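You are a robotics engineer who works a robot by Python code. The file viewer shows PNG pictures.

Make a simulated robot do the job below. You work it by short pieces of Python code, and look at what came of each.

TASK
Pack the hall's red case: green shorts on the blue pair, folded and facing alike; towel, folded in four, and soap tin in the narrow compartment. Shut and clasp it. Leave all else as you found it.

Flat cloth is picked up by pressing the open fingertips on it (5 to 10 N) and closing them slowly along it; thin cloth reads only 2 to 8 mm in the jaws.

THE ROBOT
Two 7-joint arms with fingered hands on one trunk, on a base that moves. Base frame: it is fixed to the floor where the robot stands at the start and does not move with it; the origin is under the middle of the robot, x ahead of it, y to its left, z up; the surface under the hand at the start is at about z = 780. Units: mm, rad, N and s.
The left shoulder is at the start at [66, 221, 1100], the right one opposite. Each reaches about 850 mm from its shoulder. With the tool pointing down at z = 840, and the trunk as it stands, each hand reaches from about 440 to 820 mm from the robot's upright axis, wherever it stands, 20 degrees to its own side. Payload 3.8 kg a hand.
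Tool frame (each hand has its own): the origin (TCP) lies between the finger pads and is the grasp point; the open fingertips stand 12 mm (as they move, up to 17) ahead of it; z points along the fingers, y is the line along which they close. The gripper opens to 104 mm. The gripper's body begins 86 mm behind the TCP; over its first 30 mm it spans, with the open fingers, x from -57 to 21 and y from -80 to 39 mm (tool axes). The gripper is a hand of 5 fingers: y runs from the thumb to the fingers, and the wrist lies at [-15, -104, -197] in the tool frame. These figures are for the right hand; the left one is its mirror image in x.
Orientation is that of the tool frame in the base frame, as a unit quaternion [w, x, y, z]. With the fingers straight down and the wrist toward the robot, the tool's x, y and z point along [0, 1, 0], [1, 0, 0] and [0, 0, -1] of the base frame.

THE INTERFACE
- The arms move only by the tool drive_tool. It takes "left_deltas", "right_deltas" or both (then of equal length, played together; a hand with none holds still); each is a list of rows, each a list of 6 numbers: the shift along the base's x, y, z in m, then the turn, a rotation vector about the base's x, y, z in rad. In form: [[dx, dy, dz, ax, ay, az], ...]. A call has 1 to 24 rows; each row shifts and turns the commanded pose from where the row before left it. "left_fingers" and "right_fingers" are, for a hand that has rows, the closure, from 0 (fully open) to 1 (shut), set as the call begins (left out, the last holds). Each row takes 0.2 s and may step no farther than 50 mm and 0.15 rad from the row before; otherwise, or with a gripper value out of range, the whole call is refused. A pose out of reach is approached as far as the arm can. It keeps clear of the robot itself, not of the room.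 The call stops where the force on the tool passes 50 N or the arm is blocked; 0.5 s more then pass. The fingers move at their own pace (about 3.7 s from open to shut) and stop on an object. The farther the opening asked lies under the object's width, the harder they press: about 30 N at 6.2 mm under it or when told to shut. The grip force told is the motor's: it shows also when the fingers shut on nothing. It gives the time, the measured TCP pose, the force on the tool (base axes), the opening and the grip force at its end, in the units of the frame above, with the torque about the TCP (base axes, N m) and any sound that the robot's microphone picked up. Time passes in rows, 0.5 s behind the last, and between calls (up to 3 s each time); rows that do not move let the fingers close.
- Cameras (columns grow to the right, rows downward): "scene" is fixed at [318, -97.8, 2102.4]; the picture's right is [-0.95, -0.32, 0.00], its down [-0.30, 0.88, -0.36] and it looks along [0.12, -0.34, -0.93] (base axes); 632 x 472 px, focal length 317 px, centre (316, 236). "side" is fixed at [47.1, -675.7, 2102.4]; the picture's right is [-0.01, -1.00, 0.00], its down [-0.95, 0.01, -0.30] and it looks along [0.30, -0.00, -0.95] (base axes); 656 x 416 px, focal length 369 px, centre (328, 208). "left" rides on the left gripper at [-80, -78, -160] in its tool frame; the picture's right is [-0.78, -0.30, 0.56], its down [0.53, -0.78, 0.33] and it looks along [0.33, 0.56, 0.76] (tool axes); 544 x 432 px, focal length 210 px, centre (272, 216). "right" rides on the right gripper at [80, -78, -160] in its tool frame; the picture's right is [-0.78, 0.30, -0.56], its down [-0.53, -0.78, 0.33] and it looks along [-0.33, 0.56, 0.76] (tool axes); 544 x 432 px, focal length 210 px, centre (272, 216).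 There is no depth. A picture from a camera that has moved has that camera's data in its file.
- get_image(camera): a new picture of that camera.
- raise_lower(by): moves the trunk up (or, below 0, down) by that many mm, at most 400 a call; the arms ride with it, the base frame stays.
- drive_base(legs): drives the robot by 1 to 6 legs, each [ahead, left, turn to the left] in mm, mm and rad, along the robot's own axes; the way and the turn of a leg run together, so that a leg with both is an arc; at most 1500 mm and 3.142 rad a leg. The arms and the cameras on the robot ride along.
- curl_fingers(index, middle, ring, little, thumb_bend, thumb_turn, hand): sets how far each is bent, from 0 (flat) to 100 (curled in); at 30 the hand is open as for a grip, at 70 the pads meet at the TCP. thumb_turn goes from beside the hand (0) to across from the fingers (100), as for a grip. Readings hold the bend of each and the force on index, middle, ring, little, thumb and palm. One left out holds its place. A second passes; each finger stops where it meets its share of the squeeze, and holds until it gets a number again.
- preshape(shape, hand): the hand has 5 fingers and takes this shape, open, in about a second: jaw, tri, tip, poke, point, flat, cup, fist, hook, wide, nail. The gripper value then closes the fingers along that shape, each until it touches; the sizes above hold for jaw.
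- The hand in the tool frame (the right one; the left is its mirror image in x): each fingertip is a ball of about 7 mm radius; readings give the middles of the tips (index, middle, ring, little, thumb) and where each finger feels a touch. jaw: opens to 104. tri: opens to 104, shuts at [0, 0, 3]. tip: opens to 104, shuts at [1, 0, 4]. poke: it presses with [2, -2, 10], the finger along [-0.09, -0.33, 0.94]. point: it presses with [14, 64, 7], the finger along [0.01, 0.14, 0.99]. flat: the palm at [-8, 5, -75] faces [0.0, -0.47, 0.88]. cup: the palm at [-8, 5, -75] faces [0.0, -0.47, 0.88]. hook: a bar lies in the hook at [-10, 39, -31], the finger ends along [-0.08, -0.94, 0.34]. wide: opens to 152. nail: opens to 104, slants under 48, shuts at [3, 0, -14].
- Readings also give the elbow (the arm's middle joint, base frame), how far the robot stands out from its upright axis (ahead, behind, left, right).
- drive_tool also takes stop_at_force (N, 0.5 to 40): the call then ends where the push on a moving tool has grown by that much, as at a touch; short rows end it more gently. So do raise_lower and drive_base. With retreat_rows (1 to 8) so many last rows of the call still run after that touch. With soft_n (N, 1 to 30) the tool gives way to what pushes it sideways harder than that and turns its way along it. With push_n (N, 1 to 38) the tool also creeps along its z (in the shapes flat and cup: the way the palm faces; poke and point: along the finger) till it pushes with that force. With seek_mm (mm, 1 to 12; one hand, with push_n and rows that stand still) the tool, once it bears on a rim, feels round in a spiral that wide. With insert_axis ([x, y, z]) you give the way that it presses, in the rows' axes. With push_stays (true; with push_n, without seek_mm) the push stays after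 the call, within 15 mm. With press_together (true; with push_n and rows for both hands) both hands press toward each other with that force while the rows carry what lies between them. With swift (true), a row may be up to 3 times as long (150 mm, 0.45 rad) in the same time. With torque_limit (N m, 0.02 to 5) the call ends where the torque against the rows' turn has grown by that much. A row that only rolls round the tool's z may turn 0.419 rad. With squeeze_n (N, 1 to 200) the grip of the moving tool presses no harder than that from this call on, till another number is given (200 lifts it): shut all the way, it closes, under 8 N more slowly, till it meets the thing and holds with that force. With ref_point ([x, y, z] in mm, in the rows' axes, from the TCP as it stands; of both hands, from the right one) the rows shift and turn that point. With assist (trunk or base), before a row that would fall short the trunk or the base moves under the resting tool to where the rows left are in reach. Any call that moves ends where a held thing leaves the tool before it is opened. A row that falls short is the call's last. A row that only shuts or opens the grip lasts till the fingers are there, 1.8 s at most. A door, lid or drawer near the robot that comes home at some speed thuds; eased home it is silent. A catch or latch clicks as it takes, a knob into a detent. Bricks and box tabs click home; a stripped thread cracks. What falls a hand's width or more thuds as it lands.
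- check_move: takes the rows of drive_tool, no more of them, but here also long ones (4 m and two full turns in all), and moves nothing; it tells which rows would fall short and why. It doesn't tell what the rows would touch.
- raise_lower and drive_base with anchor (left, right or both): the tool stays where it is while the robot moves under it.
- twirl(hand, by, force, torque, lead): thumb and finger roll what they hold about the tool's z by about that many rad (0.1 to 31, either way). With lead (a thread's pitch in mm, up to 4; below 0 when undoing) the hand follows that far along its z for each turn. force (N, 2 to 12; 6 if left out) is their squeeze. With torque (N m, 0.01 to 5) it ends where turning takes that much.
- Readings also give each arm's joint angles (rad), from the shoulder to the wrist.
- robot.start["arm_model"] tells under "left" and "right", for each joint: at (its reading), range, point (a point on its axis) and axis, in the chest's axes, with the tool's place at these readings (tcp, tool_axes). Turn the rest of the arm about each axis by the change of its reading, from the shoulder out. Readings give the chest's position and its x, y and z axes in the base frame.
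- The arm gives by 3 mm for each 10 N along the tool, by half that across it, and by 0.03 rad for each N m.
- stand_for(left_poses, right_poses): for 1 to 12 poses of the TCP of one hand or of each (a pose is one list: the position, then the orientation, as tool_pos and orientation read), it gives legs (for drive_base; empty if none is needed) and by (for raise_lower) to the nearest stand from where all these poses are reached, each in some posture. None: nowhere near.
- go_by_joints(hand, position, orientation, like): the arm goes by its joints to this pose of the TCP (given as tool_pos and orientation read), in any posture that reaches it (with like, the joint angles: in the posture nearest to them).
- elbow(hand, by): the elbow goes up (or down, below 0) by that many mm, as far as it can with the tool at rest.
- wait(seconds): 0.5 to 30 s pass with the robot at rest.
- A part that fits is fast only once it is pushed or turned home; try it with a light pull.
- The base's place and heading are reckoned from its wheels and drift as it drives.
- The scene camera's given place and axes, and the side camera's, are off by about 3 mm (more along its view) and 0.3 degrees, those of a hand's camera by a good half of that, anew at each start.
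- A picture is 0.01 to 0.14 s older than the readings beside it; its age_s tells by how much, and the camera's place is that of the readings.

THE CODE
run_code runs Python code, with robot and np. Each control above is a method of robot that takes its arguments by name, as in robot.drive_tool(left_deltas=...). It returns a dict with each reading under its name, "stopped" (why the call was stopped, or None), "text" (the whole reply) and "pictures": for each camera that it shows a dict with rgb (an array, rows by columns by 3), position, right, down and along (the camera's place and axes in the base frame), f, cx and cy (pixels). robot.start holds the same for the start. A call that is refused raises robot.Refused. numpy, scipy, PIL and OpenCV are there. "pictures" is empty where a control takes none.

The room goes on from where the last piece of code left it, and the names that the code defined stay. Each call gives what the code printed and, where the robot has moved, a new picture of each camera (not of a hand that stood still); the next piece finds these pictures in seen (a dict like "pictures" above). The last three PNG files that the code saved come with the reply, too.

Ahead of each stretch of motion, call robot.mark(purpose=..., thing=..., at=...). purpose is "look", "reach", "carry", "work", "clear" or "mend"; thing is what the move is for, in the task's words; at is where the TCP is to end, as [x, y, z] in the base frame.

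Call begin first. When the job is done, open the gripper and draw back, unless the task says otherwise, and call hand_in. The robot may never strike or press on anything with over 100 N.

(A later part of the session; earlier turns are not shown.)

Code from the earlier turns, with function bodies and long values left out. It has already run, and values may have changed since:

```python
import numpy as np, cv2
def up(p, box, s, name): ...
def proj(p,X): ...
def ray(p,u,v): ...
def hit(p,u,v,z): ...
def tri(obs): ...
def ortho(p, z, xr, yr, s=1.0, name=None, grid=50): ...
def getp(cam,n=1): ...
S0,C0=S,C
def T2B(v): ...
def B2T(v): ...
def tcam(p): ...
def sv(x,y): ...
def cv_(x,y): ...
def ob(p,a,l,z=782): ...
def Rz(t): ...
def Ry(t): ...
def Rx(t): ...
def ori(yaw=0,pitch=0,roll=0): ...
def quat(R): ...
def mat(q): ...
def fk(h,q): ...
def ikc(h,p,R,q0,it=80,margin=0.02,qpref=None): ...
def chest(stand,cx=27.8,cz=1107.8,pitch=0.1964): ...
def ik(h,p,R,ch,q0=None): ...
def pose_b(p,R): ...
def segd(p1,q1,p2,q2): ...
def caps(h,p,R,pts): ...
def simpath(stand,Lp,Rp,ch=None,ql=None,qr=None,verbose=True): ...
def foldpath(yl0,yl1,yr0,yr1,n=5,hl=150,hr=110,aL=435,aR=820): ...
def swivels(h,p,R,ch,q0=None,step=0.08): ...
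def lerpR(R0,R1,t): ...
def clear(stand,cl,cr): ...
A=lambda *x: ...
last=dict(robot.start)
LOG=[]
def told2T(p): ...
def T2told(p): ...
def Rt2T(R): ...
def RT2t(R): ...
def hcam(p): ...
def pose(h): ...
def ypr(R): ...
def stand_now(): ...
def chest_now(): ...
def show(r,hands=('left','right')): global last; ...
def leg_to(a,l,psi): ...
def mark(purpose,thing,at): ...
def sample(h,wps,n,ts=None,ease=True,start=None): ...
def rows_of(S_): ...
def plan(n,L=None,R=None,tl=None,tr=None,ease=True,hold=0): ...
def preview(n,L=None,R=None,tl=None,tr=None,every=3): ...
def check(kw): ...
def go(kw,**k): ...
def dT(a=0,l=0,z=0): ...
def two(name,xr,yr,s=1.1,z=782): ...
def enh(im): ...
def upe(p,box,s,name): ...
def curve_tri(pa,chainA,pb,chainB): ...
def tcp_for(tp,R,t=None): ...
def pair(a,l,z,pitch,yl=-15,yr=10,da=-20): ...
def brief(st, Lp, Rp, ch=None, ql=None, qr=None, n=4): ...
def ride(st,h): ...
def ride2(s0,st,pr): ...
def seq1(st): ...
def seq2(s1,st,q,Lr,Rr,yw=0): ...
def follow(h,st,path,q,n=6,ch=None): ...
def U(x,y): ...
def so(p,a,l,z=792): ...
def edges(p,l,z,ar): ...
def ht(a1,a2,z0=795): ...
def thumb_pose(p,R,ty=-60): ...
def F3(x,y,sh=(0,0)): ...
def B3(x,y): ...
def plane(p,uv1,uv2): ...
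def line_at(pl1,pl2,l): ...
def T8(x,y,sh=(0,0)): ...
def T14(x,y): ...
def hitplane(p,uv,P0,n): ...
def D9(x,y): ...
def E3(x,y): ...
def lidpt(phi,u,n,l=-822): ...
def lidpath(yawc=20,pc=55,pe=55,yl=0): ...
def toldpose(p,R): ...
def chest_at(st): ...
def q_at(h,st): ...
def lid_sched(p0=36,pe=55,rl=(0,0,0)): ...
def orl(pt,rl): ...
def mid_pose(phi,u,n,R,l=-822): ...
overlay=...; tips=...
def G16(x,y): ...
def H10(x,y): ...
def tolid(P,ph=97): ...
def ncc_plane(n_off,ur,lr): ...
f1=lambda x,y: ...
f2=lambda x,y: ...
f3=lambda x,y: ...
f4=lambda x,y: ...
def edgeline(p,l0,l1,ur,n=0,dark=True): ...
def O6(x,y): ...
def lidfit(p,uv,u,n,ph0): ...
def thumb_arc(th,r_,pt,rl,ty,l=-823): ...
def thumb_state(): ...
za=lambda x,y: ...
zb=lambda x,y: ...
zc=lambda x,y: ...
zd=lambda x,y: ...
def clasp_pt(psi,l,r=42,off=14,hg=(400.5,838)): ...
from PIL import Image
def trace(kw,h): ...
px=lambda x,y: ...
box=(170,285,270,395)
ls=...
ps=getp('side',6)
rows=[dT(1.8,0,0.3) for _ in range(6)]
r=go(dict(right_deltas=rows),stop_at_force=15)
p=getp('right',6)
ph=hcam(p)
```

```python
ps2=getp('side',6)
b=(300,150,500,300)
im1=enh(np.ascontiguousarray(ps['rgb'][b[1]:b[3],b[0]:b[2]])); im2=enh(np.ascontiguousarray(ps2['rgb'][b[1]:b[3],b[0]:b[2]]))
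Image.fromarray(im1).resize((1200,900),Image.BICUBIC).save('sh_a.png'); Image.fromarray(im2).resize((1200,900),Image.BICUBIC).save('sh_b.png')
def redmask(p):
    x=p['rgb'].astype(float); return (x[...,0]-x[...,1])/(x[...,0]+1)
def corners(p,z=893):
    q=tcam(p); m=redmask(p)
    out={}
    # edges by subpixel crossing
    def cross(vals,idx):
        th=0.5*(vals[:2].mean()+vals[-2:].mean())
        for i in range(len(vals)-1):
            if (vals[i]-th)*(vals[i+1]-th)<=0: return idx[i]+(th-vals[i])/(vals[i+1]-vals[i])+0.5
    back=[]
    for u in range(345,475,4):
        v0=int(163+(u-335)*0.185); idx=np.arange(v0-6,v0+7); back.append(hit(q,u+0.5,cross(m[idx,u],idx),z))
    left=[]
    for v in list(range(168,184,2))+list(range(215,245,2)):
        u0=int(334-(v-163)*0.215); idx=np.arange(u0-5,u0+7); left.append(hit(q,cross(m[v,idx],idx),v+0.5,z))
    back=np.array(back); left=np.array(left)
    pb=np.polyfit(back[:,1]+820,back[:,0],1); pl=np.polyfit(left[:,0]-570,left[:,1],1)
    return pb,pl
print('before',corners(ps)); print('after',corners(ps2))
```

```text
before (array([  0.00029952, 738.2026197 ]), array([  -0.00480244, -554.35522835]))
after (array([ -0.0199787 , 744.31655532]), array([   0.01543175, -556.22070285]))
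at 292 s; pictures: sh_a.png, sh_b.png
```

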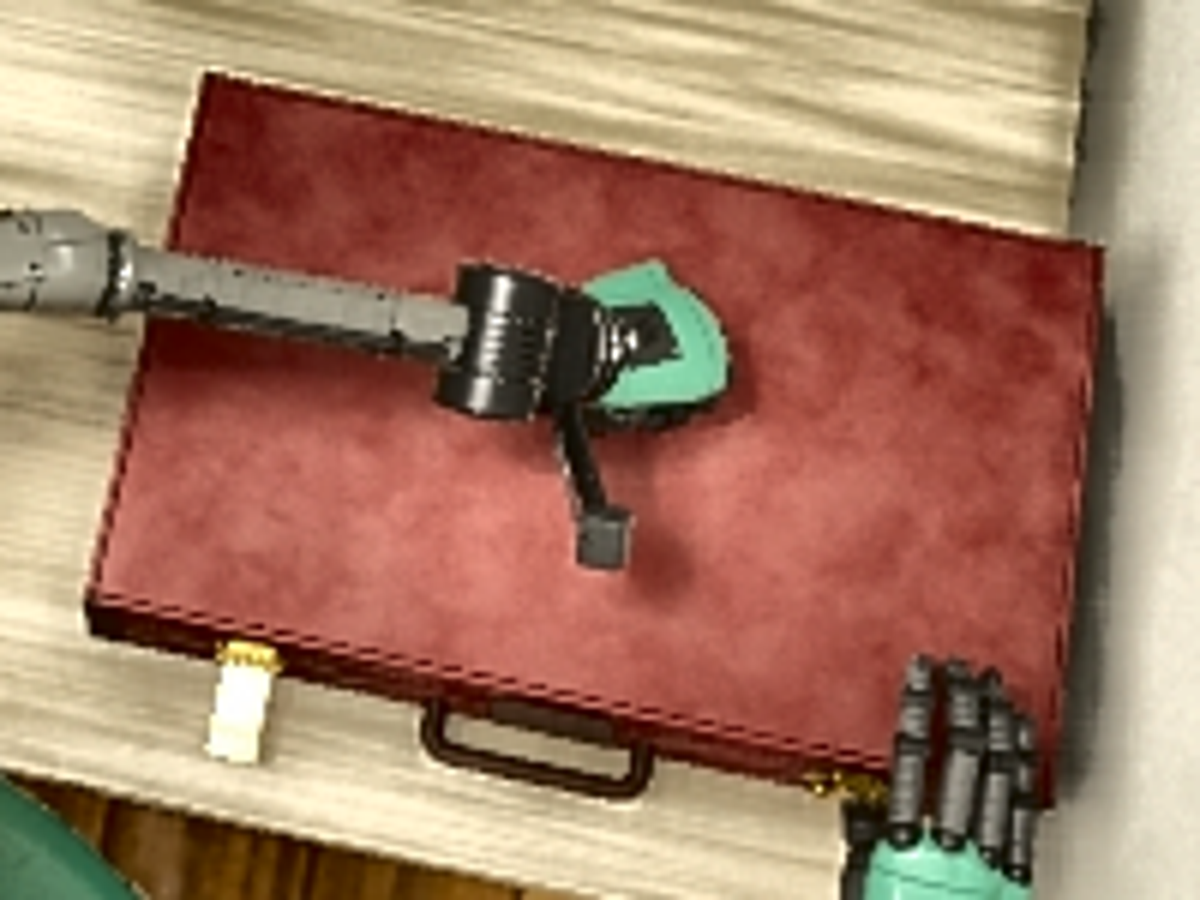

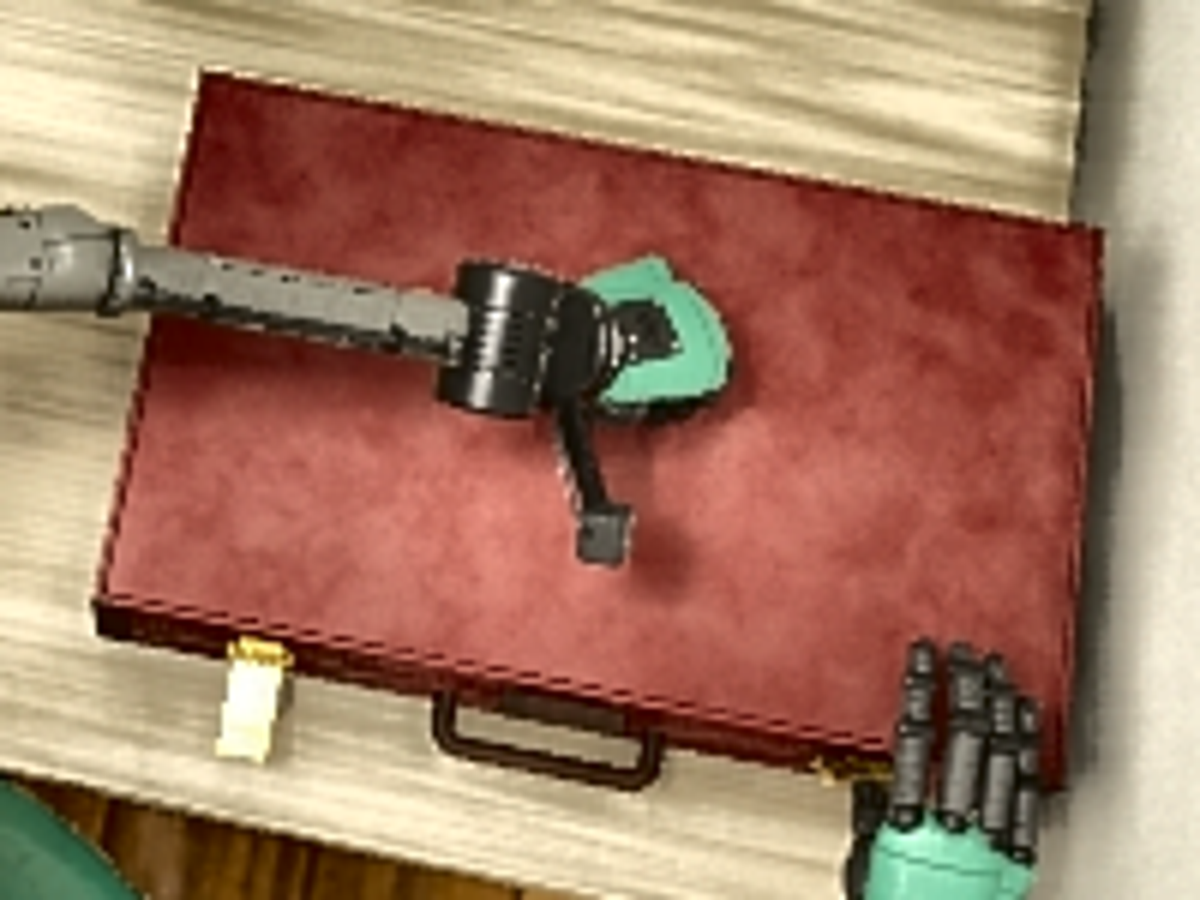

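```python
start=(A(430.6,-981.2,934.1),orl(64,0))
LC2=-650.0
def path_to_left(yw,pt,n=14):
    Rl=ori(yw,pt,0)
    w=[thumb_pose((375,-976,880),orl(64,0),-60),
       thumb_pose((346,-920,873),ori(yw*0.2,64,0),-60),
       thumb_pose((335,-800,850),ori(yw*0.6,(64+pt)/2,0),-60),
       thumb_pose((334,-700,820),ori(yw*0.9,pt,0),-60),
       thumb_pose((336,LC2,803),Rl,-60)]
    S_=sample('right',w,n,None,True,start)
    return S_,Rl
for yw,pt in [(0,64),(8,64),(15,64),(20,64)]:
    S_,Rl=path_to_left(yw,pt)
    rows=rows_of(S_)
    extra=[thumb_pose((a,LC2,z),Rl,-60) for a,z in [(357,801),(359,833),(370,866),(387,880),(408,883)]]
    rows2=rows_of([S_[-1]]+extra)
    print(yw,pt,np.linalg.norm(np.array(rows)[:,:3],axis=1).max())
    c=robot.check_move(right_deltas=rows+rows2); print(c['text'][:400])
    q,out=follow('right',stand_now(),S_+extra,np.array(last['right_joint angles']),1,chest_now())
    for i in (7,14,17,19): print('   ',round(out[i][0],1),np.round(out[i][1]),np.round(out[i][2],2))
print([j['range'] for j in robot.start['arm_model']['right']['joints']] if 'joints' in robot.start['arm_model']['right'] else robot.start['arm_model']['right'].keys())
```

```text
0 64 0.03399729516097032
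right hand would fall short: row 12, 13, 14 (row 12: the arm would meet the robot's body; short by 4.0 mm and 0.0 rad; another posture of the arm reaches the last pose; with assist the robot looks for a place from which the rows are in reach)
right fingertips at the last pose, as now bent (base frame): [[297.0, -729.0, 989.0], [295.0, -746.0, 990.0], [288.0, -761.0, 992.0], [267.0, -773.0, 998.0],
    0.0 [-122. -750. 1084.] [-0.24  0.5  -0.35  1.46 -0.04  0.75  0.4 ]
    0.0 [-112. -646. 1066.] [-0.38  0.18 -0.47  1.37 -0.13  0.82  0.09]
    0.0 [-119. -647. 1069.] [-0.41  0.2  -0.48  1.62 -0.14  0.6   0.11]
    0.0 [ -93. -648. 1060.] [-0.32  0.16 -0.5   1.61 -0.15  0.51  0.11]
8 64 0.03427332763710664
right hand would fall short: row 13, 14 (row 13: the arm would meet the robot's body; short by 9.0 mm and 0.0 rad; another posture of the arm reaches the last pose; with assist the robot looks for a place from which the rows are in reach)
right fingertips at the last pose, as now bent (base frame): [[297.0, -722.0, 989.0], [298.0, -739.0, 990.0], [293.0, -755.0, 992.0], [273.0, -770.0, 998.0], [24
    0.0 [-118. -765. 1088.] [-0.2   0.55 -0.39  1.43 -0.05  0.79  0.46]
    0.0 [-108. -679. 1065.] [-0.31  0.28 -0.54  1.36 -0.16  0.83  0.2 ]
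    0.0 [-116. -687. 1068.] [-0.32  0.32 -0.55  1.61 -0.17  0.61  0.24]
    0.0 [ -90. -690. 1061.] [-0.23  0.28 -0.57  1.6  -0.17  0.53  0.27]
15 64 0.034511092774355275
right hand would fall short: row 14 (row 14: the arm would meet the robot's body; short by 7.0 mm and 0.0 rad; another posture of the arm reaches the last pose; with assist the robot looks for a place from which the rows are in reach)
right fingertips at the last pose, as now bent (base frame): [[297.0, -715.0, 989.0], [299.0, -732.0, 990.0], [297.0, -748.0, 992.0], [279.0, -766.0, 998.0], [242.0,
    0.0 [-113. -777. 1092.] [-0.16  0.58 -0.43  1.4  -0.07  0.83  0.51]
    0.0 [-101. -706. 1066.] [-0.24  0.35 -0.6   1.34 -0.19  0.86  0.3 ]
    0.0 [-108. -718. 1070.] [-0.24  0.4  -0.61  1.58 -0.2   0.64  0.36]
    0.0 [ -81. -722. 1064.] [-0.14  0.36 -0.64  1.57 -0.21  0.57  0.4 ]
20 64 0.034676693595130016
every row is in reach
right fingertips at the last pose, as now bent (base frame): [[296.0, -711.0, 989.0], [300.0, -728.0, 990.0], [299.0, -744.0, 993.0], [283.0, -763.0, 998.0], [242.0, -727.0, 883.0]]
    0.0 [-109. -785. 1094.] [-0.12  0.6  -0.46  1.37 -0.09  0.86  0.55]
    0.0 [ -94. -723. 1067.] [-0.18  0.39 -0.65  1.31 -0.22  0.89  0.37]
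    0.0 [-100. -738. 1073.] [-0.17  0.45 -0.66  1.56 -0.23  0.68  0.45]
    0.0 [ -73. -742. 1068.] [-0.08  0.41 -0.69  1.54 -0.24  0.61  0.49]
dict_keys(['at', 'range', 'point', 'axis', 'slides', 'tcp', 'tool_axes'])
at 292 s; pictures: scene, side
```

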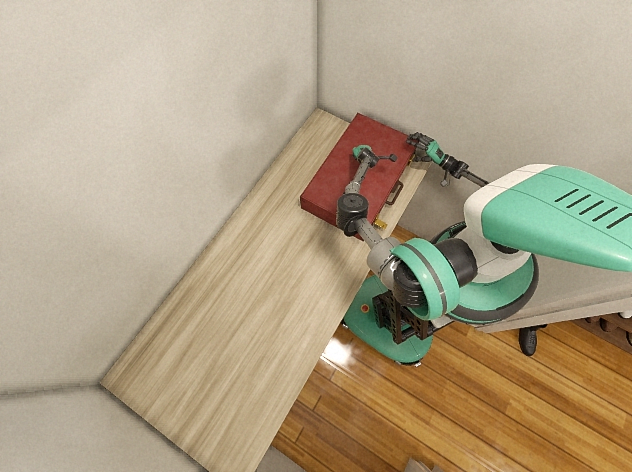

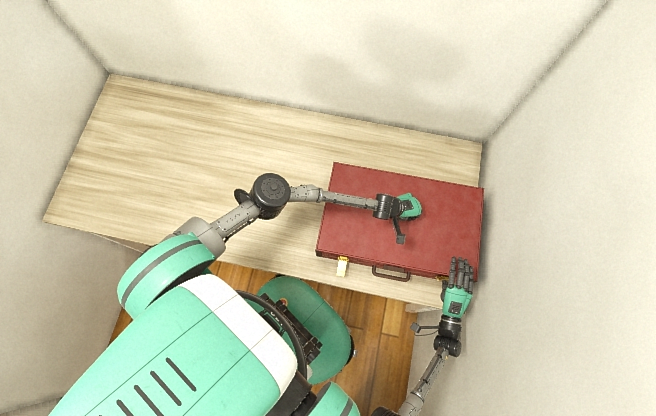

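```python
print('check end thumb (table):',told2T(A(242,-727,883)).round(1), last['right_fingertips'][4])
S_,RL=path_to_left(21,64)
kw=dict(right_deltas=rows_of(S_))
c=check(kw)
if 'every row is in reach' in c['text']:
    mark('reach','left clasp of the red case',S_[-1][0])
    r=go(kw)
    print([t.round(1) for t in tips()], last['right_bend'])
    p=getp('right',6); ph=hcam(p); print(ph['position'].round(1))
    upe(p,(170,190,330,360),6,'cl_l_raw.png')
```

```text
check end thumb (table): [ 405.3 -653.4  883. ] [-3.0, -61.6, -0.2]
check: every row is in reach
right fingertips at the last pose, as now bent (base frame): [[225.0, -694.0, 909.0], [229.0, -711.0, 910.0], [229.0, -727.0, 913.0], [213.0, -747.0, 918.0], [172.0, -711.0, 803.0]]
t 295.5 stopped: None | stand [  99.7 -477.1  -34.2] chest [  72. -454. 1345.] pitch 0.003 travel [-414.0, 42.0]
  left [ 568.4 -832.2  911.2] ypr [-60.    0.6  -0.4] F [-2.8  3.6 22.6] gap 10.0 grip 2.3 ff [2.5, 2.2, 0.0, 0.1, 18.2, 0.0] elb [ 463. -438. 1234.] q [ 1.21  0.13 -1.74  0.92  0.99 -0.61  0.66]
  right [ 358.1 -640.   858.5] ypr [20.9 64.3 -0.3] F [-0.2 -0.5  0.2] gap 102.9 grip 0.0 ff [0.0, 0.0, 0.0, 0.0, 0.0, 0.1] elb [ -90. -724. 1068.] q [-0.18  0.38 -0.64  1.31 -0.25  0.91  0.39]
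  + left_still pressing with 22
  + left_touch [[-4.4, 9.3, 11.0], [13.1, 7.4, 10.1], None, None, [-5.1, -9.9, 9.9]]
  + right joints allow a turn about the tool's z of [0.0, -3.142]
[array([ 381.8, -625.2,  909.4]), array([ 389.6, -640. ,  909.9]), array([ 391.9, -655.8,  912.8]), array([ 381. , -678.3,  917.6]), array([ 336.3, -648.8,  804.7])] [31.0, 30.0, 30.0, 30.0, 30.0, 97.0]
[ 162.9 -628.   857.4]
at 296 s; pictures: scene, right, left, side, cl_l_raw.png
```

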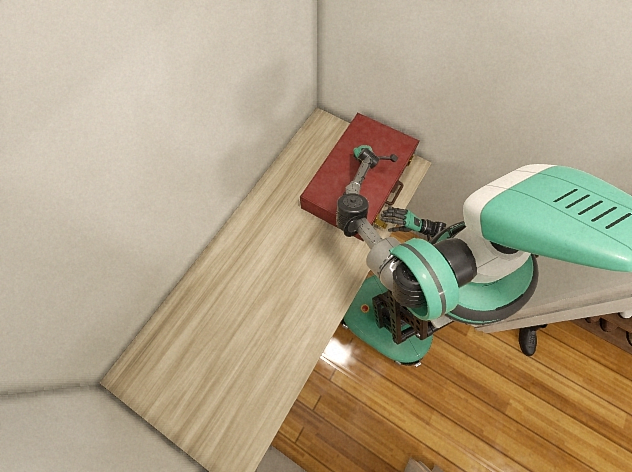

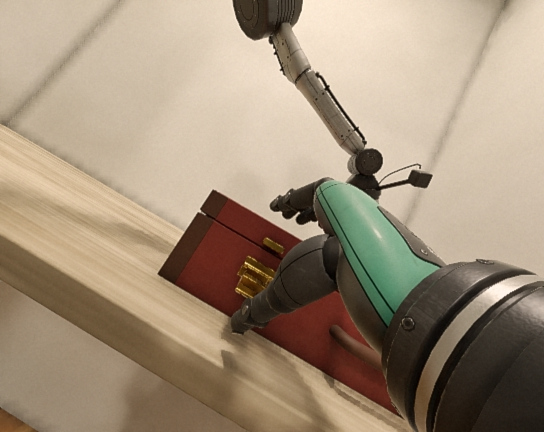

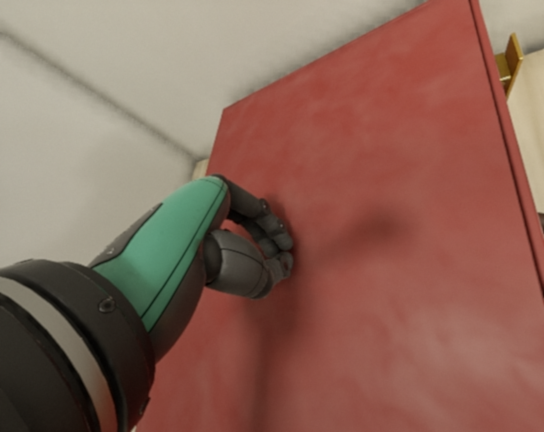

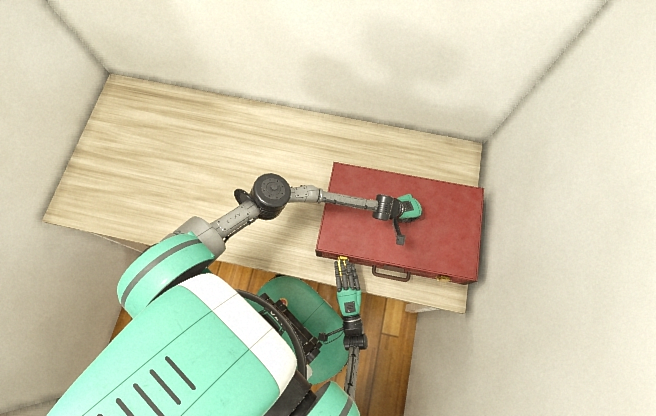

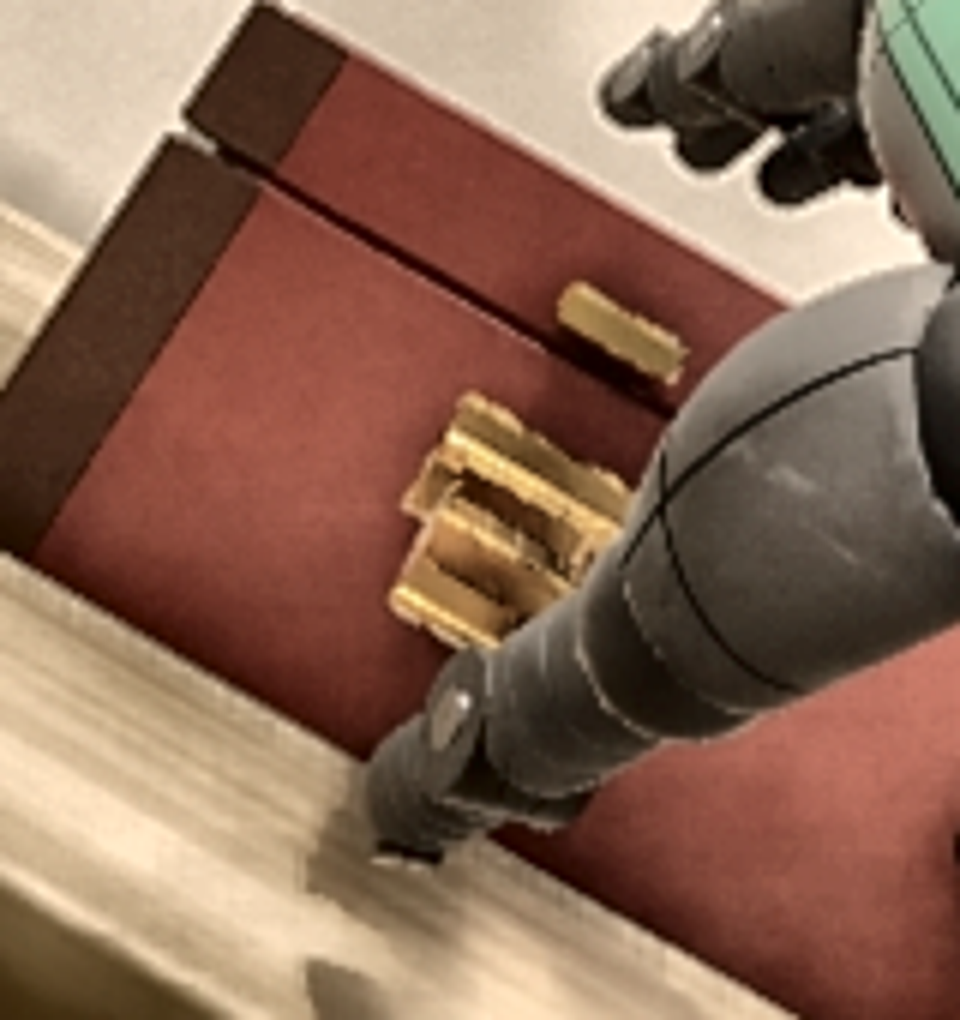

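```python
px=lambda x,y:(170+x/6,190+y/6)
for nm,(x,y),a in [('keeper TL',(576,281),401.5),('keeper TR',(690,355),401.5),('keeper BL',(555,318),401.5),('base TL',(468,391),405.5),('base BL',(400,505),405.5),('tip BL',(388,604),349.5),('rib TL',(442,497),359),('lid edge',(600,190),407.5),('rim',(450,290),407.5),('foot',(200,660),407.5),('corner',(262,2),405)]:
    print(nm,hitplane(ph,px(x,y),A(a,0,0),A(1,0,0)).round(1))
```

```text
keeper TL [ 401.5 -630.8  874.6]
keeper TR [ 401.5 -656.3  873.7]
keeper BL [ 401.5 -630.9  866.7]
base TL [ 405.5 -623.9  846.8]
base BL [ 405.5 -624.1  822.8]
tip BL [ 349.5 -630.7  818.5]
rib TL [ 359.  -629.6  833.6]
lid edge [ 407.5 -625.7  892.7]
rim [ 407.5 -611.   861.2]
foot [ 407.5 -607.5  781.5]
corner [ 405.  -550.6  889.9]
at 296 s; pictures: none, as the robot has not moved
```

```python
LC2=-644.0
tp=[(347,-646,801),(356.5,LC2,801.5),(358.5,LC2,811),(358.5,LC2,822),(358.5,LC2,833),(359,LC2,845),(362,LC2,857),(368,LC2,868),(375,LC2,875)]
wps=[thumb_pose(t,RL,-60) for t in tp]
kw=plan(12,R=wps)
c=check(kw)
if 'every row is in reach' in c['text']:
    mark('work','left clasp of the red case',wps[-1][0])
    r=go(kw)
    print([t.round(1) for t in tips()], r.get('right_touch'))
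    p=getp('right',3); upe(p,(170,200,330,380),5,'cl_l_up.png')
```

```text
check: every row is in reach
right fingertips at the last pose, as now bent (base frame): [[265.0, -698.0, 980.0], [269.0, -715.0, 981.0], [268.0, -731.0, 984.0], [253.0, -751.0, 990.0], [214.0, -712.0, 877.0]]
t 298.5 stopped: None | stand [  99.7 -477.1  -34.2] chest [  73. -454. 1345.] pitch 0.003 travel [-414.0, 42.0]
  left [ 568.7 -832.7  911. ] ypr [-60.    0.6  -0.3] F [-2.8  2.1 22.1] gap 11.6 grip 4.0 ff [3.0, 3.3, 0.0, 0.0, 15.8, 0.1] elb [ 463. -438. 1234.] q [ 1.21  0.13 -1.74  0.91  0.99 -0.6   0.66]
  right [ 397.1 -636.7  929.8] ypr [21.5 63.7 -0.2] F [-0.4 -0.3  0.2] gap 102.2 grip 0.0 ff [0.0, 0.1, 0.0, 0.1, 0.4, 0.0] elb [ -95. -744. 1075.] q [-0.16  0.46 -0.66  1.59 -0.26  0.65  0.49]
  + left_still pressing with 22
  + left_touch [[-4.3, 9.2, 10.0], [12.7, 6.8, 10.5], None, None, [-5.4, -10.9, 10.3]]
  + right_touch [None, None, None, None, [-0.8, -54.7, 5.8]]
  + right joints allow a turn about the tool's z of [1.047, -3.491]
[array([ 421.1, -621.4,  980.4]), array([ 429.2, -636.1,  980.9]), array([ 431.7, -651.8,  983.8]), array([ 421.1, -674.4,  988.8]), array([ 374.8, -645.9,  876.3])] [None, None, None, None, [-0.8, -54.7, 5.8]]
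at 298 s; pictures: scene, right, side, cl_l_up.png
```

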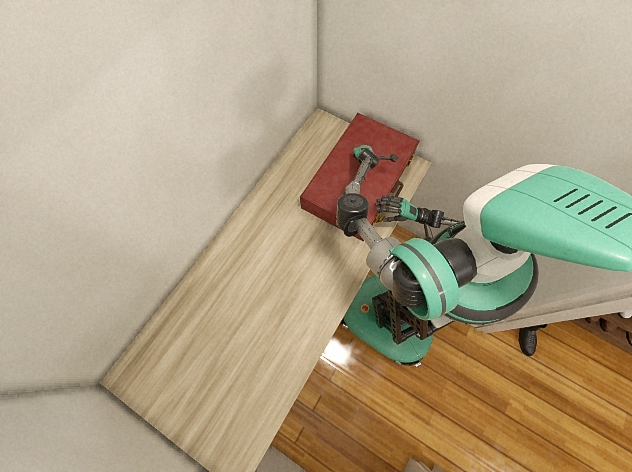

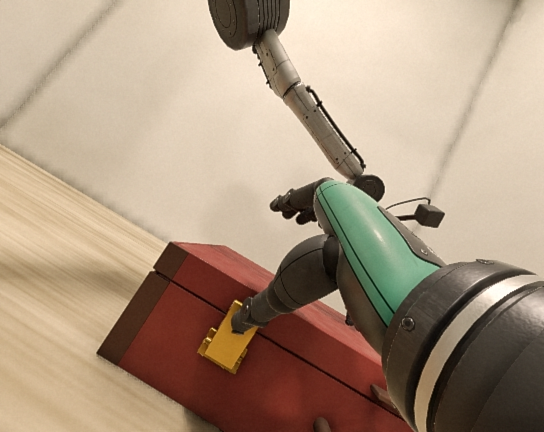

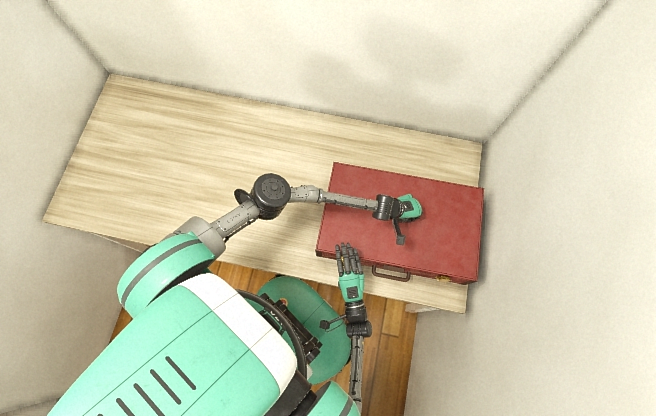

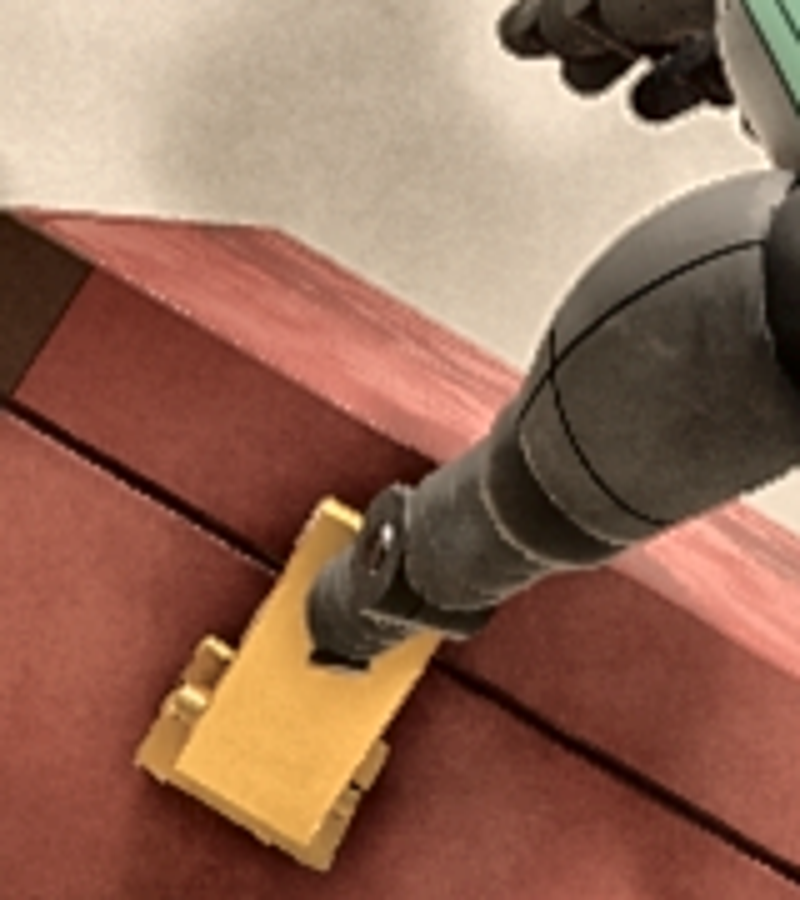

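```python
tp=[(384,-645,881),(392,-644.5,882.5),(405,-644.5,884)]
wps=[thumb_pose(t,RL,-60) for t in tp]
kw=plan(11,R=wps,ease=False)
mark('work','left clasp of the red case',thumb_pose((392,-644.5,882),RL,-60)[0])
r=go(kw,stop_at_force=24)
print([t.round(1) for t in tips()], r.get('right_touch'), last['right_bend'], r.get('heard'))
p=getp('right',3); upe(p,(170,220,330,400),5,'cl_l_up2.png')
```

```text
t 301.2 stopped: None | stand [  99.5 -477.2  -34.2] chest [  70. -454. 1344.] pitch 0.002 travel [-414.0, 42.0]
  left [ 568.3 -832.8  911.1] ypr [-59.9   0.9  -0.1] F [-0.5  1.  19.8] gap 11.6 grip 5.0 ff [7.4, 1.8, 0.1, 0.0, 11.0, 0.0] elb [ 463. -438. 1234.] q [ 1.21  0.13 -1.74  0.91  0.98 -0.6   0.67]
  right [ 421.3 -635.6  938.6] ypr [19.3 62.8  1.8] F [-14.3  -0.7   3.2] gap 103.0 grip 0.1 ff [0.0, 0.0, 0.0, 0.0, 13.9, 0.1] elb [ -78. -745. 1071.] q [-0.1   0.43 -0.69  1.58 -0.26  0.58  0.52]
  + left_still pressing with 22
  + left_touch [[-6.3, 9.2, 10.1], [12.9, 6.3, 10.0], None, None, [-4.4, -10.0, 9.4]]
  + right_touch [None, None, None, None, [0.8, -63.4, 3.1]]
  + right joints allow a turn about the tool's z of [1.047, -3.665]
[array([ 446.4, -620.9,  988.8]), array([ 454.3, -635.7,  989. ]), array([ 456.8, -651.5,  991.7]), array([ 446.2, -674. ,  996.7]), array([ 390.8, -642. ,  880.3])] [None, None, None, None, [0.8, -63.4, 3.1]] [31.0, 30.0, 30.0, 30.0, 21.0, 96.0] None
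at 301 s; pictures: scene, right, side, cl_l_up2.png
```

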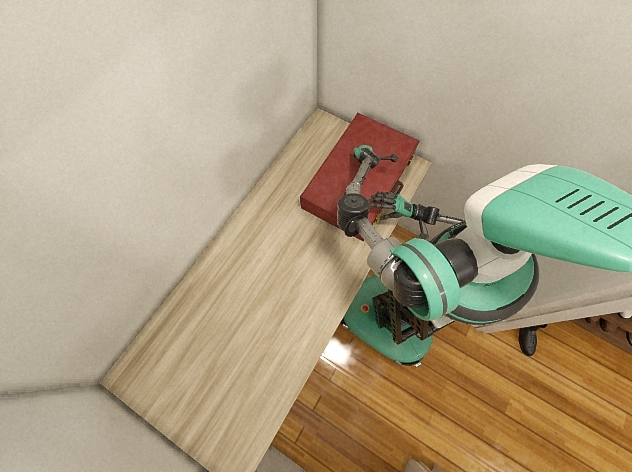

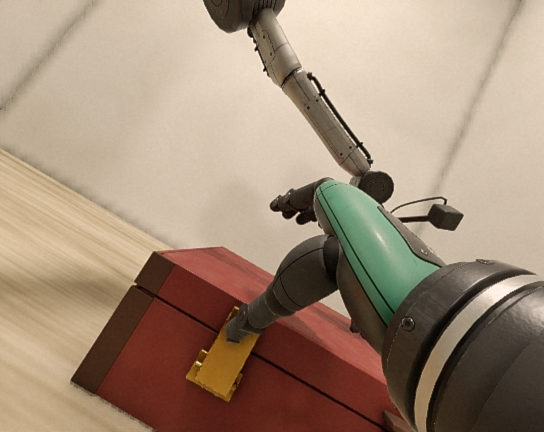

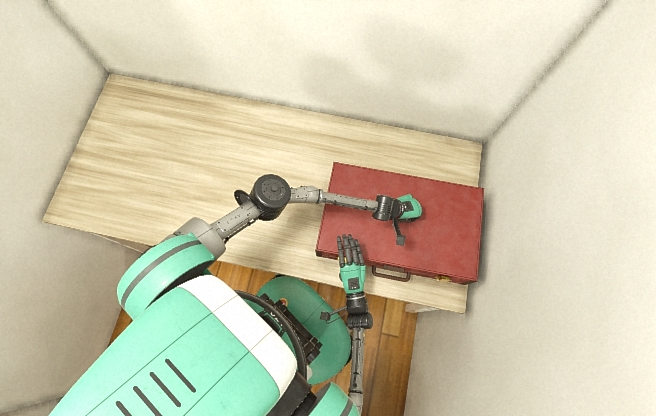

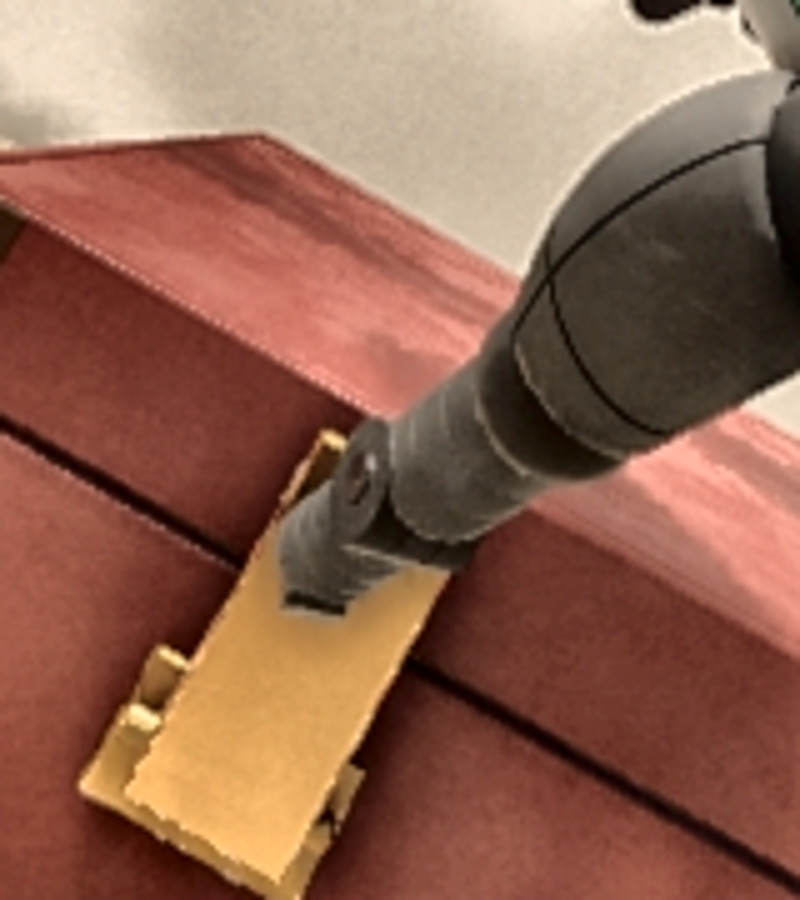

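```python
r=go(dict(right_deltas=[dT(1.6,0,0.2) for _ in range(5)]),stop_at_force=14)
print([t.round(1) for t in tips()], r.get('right_touch'), last['right_bend'], r.get('heard'))
p=getp('right',3); upe(p,(170,220,330,400),5,'cl_l_up3.png')
print(corners(getp('side',4)))
```

```text
t 302.8 stopped: None | stand [  99.7 -477.1  -34.2] chest [  70. -454. 1344.] pitch 0.001 travel [-414.0, 42.0]
  left [ 571.2 -832.2  911.2] ypr [-59.7   1.1  -0.2] F [ 2.3  1.  22.5] gap 9.5 grip 1.5 ff [7.7, 1.7, 0.1, 0.0, 13.5, 0.0] elb [ 463. -438. 1234.] q [ 1.21  0.13 -1.74  0.9   0.98 -0.6   0.67]
  right [ 428.4 -634.1  937.1] ypr [18.5 62.6  2.7] F [-16.6   1.8  -1.9] gap 97.1 grip 0.1 ff [0.0, 0.1, 0.0, 0.1, 16.5, 0.1] elb [ -71. -744. 1069.] q [-0.08  0.42 -0.7   1.57 -0.26  0.57  0.53]
  + left_still pressing with 22
  + left_touch [[-5.7, 9.4, 11.4], [12.3, 7.7, 11.0], None, None, [-3.1, -7.8, 10.3]]
  + right_touch [None, None, None, None, [0.0, -60.6, 5.3]]
  + right joints allow a turn about the tool's z of [1.047, -3.665]
  + heard click
[array([ 453.8, -619.7,  987.3]), array([ 461.7, -634.5,  987.4]), array([ 464.2, -650.3,  990. ]), array([ 453.6, -672.9,  994.9]), array([ 401.2, -642. ,  880.8])] [None, None, None, None, [0.0, -60.6, 5.3]] [31.0, 30.0, 30.0, 30.0, 35.0, 96.0] click
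(array([ -0.0059419 , 748.86171188]), array([   0.00145987, -556.75360728]))
at 303 s; pictures: scene, right, side, cl_l_up3.png
```

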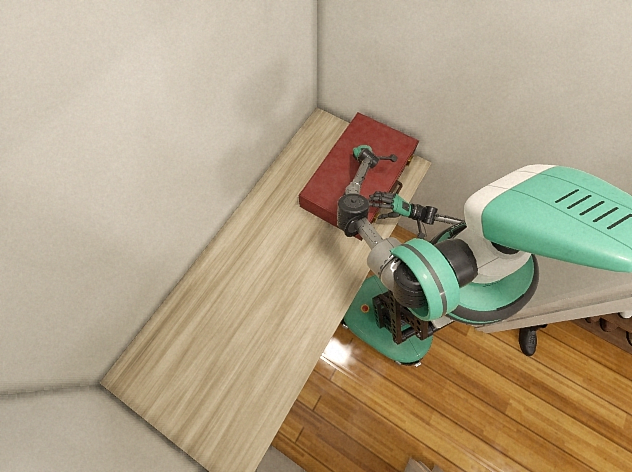

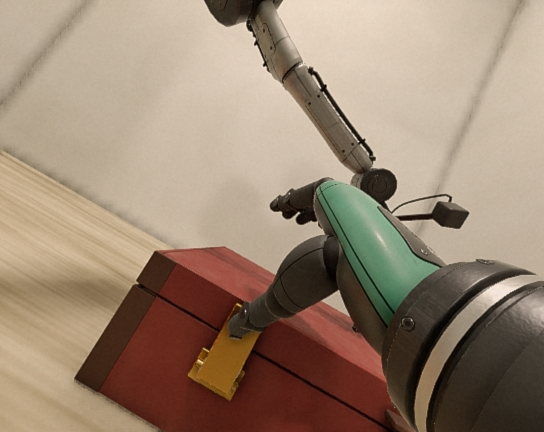

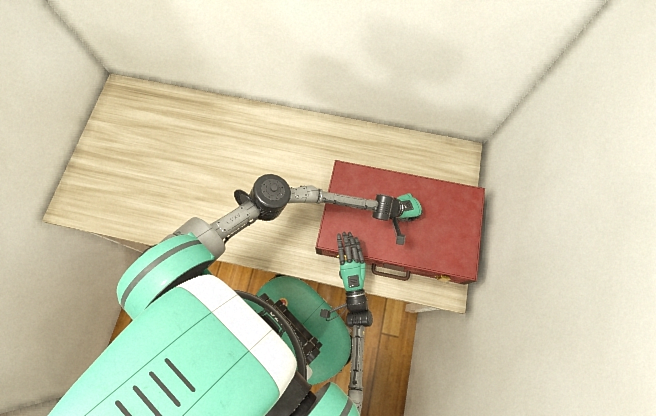

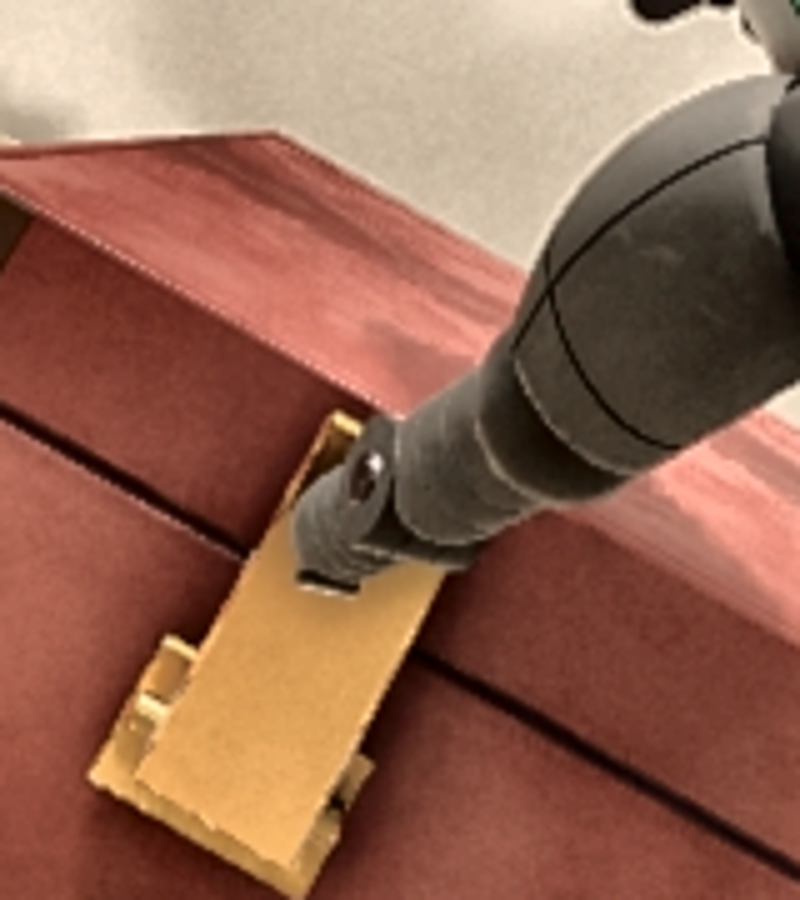

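```python
pR,RR_=pose('right'); pL,RL_=pose('left')
kw=plan(9,L=[(pL+A(0,0,30),RL_),(A(530,-740,1030),ori(-55,0,0))],R=[(pR+A(-40,-4,0),ori(20,63,0)),(A(320,-730,1000),ori(15,58,0))])
print(np.round(np.array(kw['right_deltas'])[:3,:3]*1000,1),np.round(np.array(kw['left_deltas'])[:3,:3]*1000,1))
c=check(kw)
if 'every row is in reach' in c['text']:
    mark('clear','red case',(320,-730,1000))
    r=go(kw,left_fingers=0,right_fingers=0)
    print(r.get('heard'))
```

```text
[[-13.5   2.5   0. ]
 [-17.7   2.    0. ]
 [-16.6  -0.1   0.5]] [[ 0.   0.  12.7]
 [ 0.   0.  16.2]
 [-0.4  2.2 16.5]]
check: every row is in reach
left fingertips at the last pose, as now bent (base frame): [[340.0, -848.0, 1012.0], [356.0, -842.0, 1012.0], [365.0, -822.0, 1073.0], [375.0, -817.0, 1079.0], [342.0, -831.0, 1014.0]]
right fingertips at the last pose, as now bent (base frame): [[180.0, -778.0, 1051.0], [183.0, -795.0, 1052.0], [181.0, -811.0, 1055.0], [164.0, -828.0, 1063.0], [118.0, -787.0, 949.0]]
t 305.9 stopped: None | stand [  99.7 -477.1  -34.2] chest [  75. -456. 1344.] pitch 0.006 travel [-414.0, 42.0]
  left [ 529.1 -737.7 1015.1] ypr [-55.2  -1.    0.2] F [-0.5  0.2 -0.3] gap 97.9 grip 0.1 ff [0.0, 0.0, 0.0, 0.0, 0.0, 0.1] elb [ 519. -328. 1289.] q [ 1.38  0.57 -1.71  1.71  0.83 -0.97  1.03]
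  right [ 328.2 -730.9 1003.1] ypr [16.2 59.3 -1.3] F [-0.2 -0.3  0.1] gap 103.0 grip 0.0 ff [0.0, 0.0, 0.1, 0.1, 0.0, 0.0] elb [-186. -788. 1142.] q [-0.47  0.79 -0.35  2.01 -0.1   0.51  0.54]
  + left joints allow a turn about the tool's z of [2.094, -2.269]
  + right joints allow a turn about the tool's z of [1.396, -3.665]
None
at 306 s; pictures: scene, right, left, side
```

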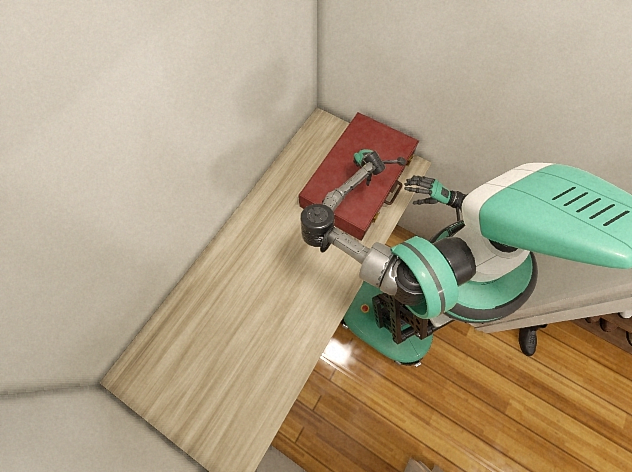

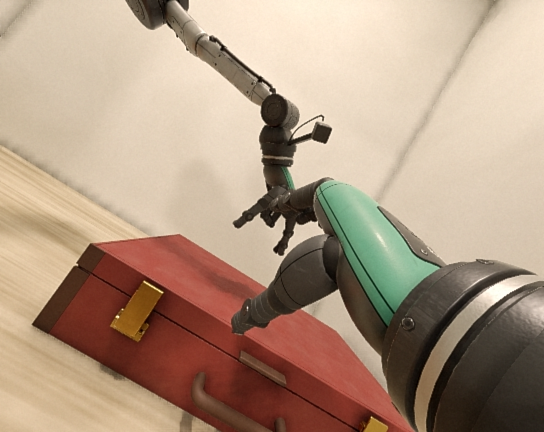

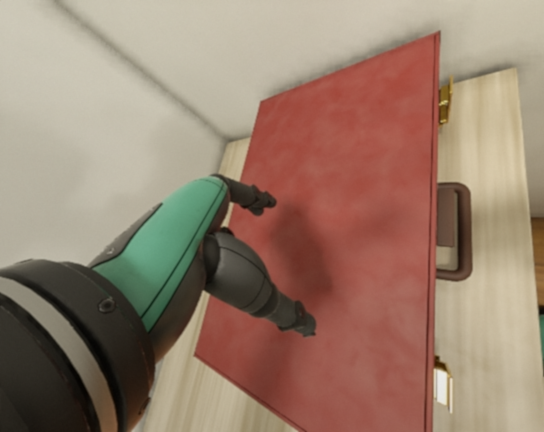

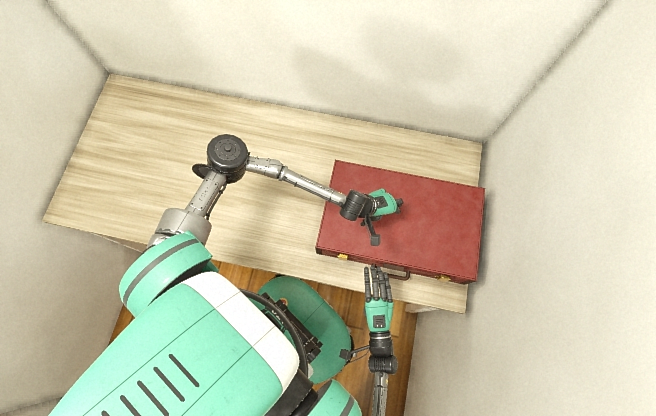

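```python
pl_=getp('left',5); upe(pl_,(400,50,500,430),3,'fin_left.png')
pr_=getp('right',5); upe(pr_,(20,220,410,432),3,'fin_right.png')
sc=getp('scene',3); sd=getp('side',3)
print(corners(sd))
a0=np.hstack([C0['rgb'],sc['rgb']]) if C0['rgb'].shape==sc['rgb'].shape else np.hstack([S0['rgb'],sc['rgb']])
b0=np.hstack([S0['rgb'],sd['rgb']]) if S0['rgb'].shape==sd['rgb'].shape else np.hstack([C0['rgb'],sd['rgb']])
W=max(a0.shape[1],b0.shape[1]); pad=lambda x:np.pad(x,((0,0),(0,W-x.shape[1]),(0,0)))
Image.fromarray(np.vstack([pad(a0),pad(b0)])).save('fin_cmp.png')
```

```text
(array([ -0.00471667, 749.20112601]), array([   0.0023729 , -557.00429767]))
at 309 s; pictures: fin_left.png, fin_right.png, fin_cmp.png
```

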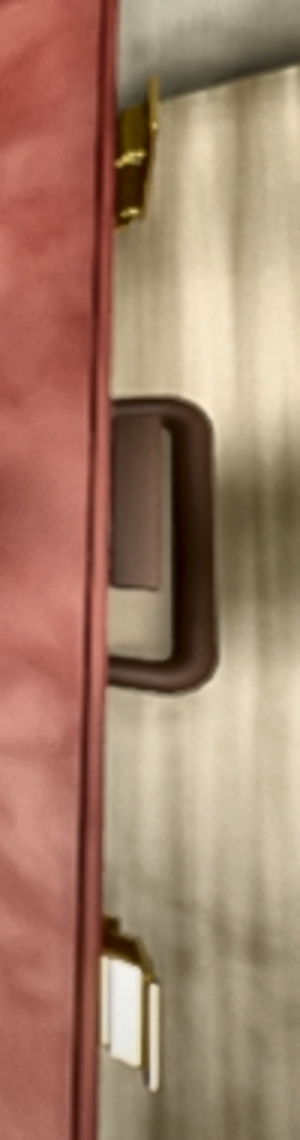

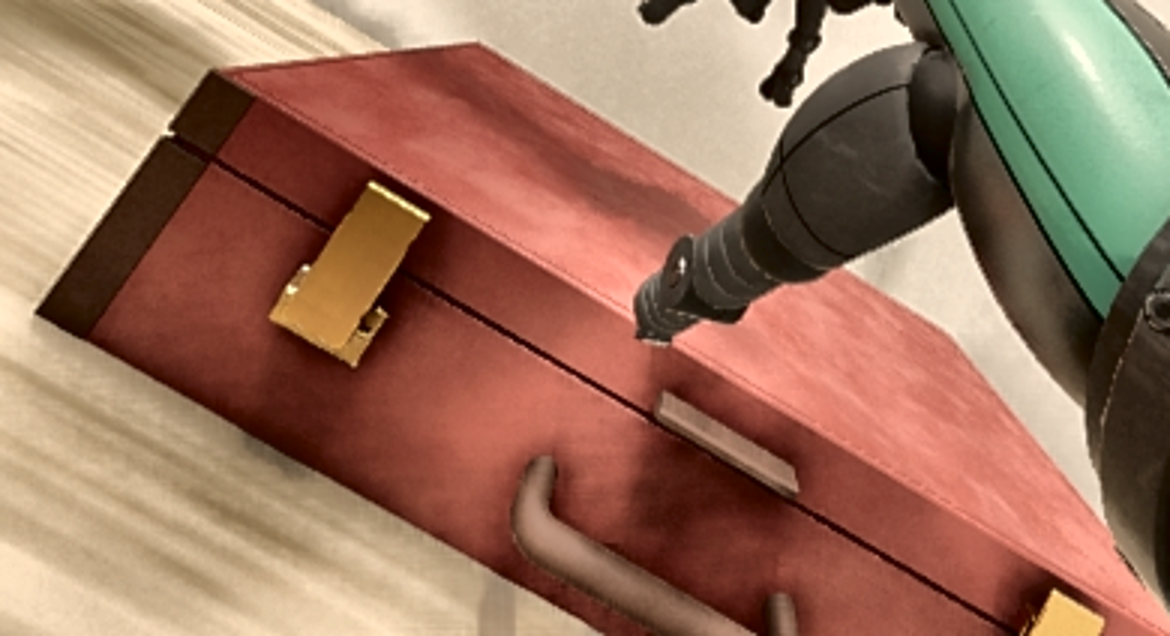

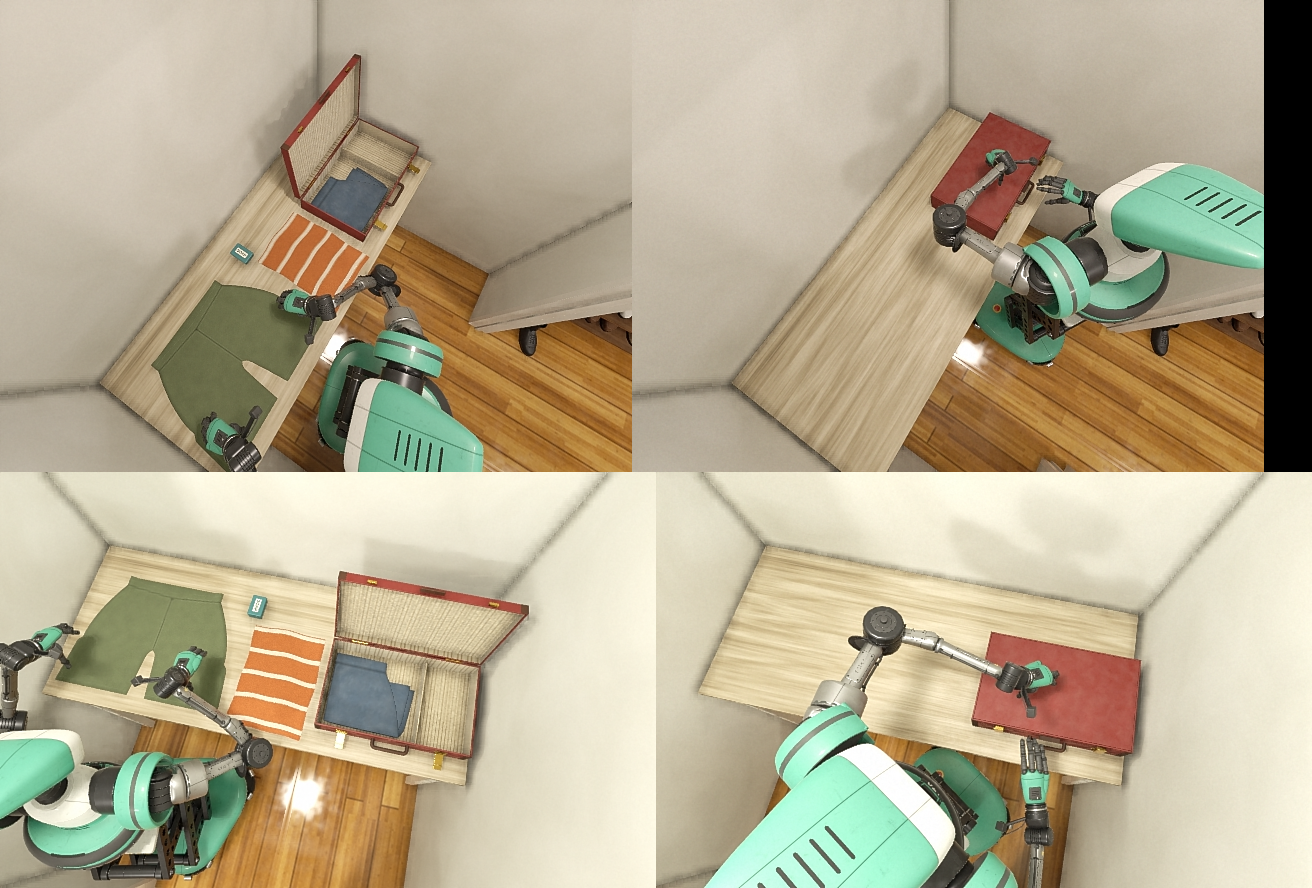

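Request:
hand_in()

```text
Handed in.
```

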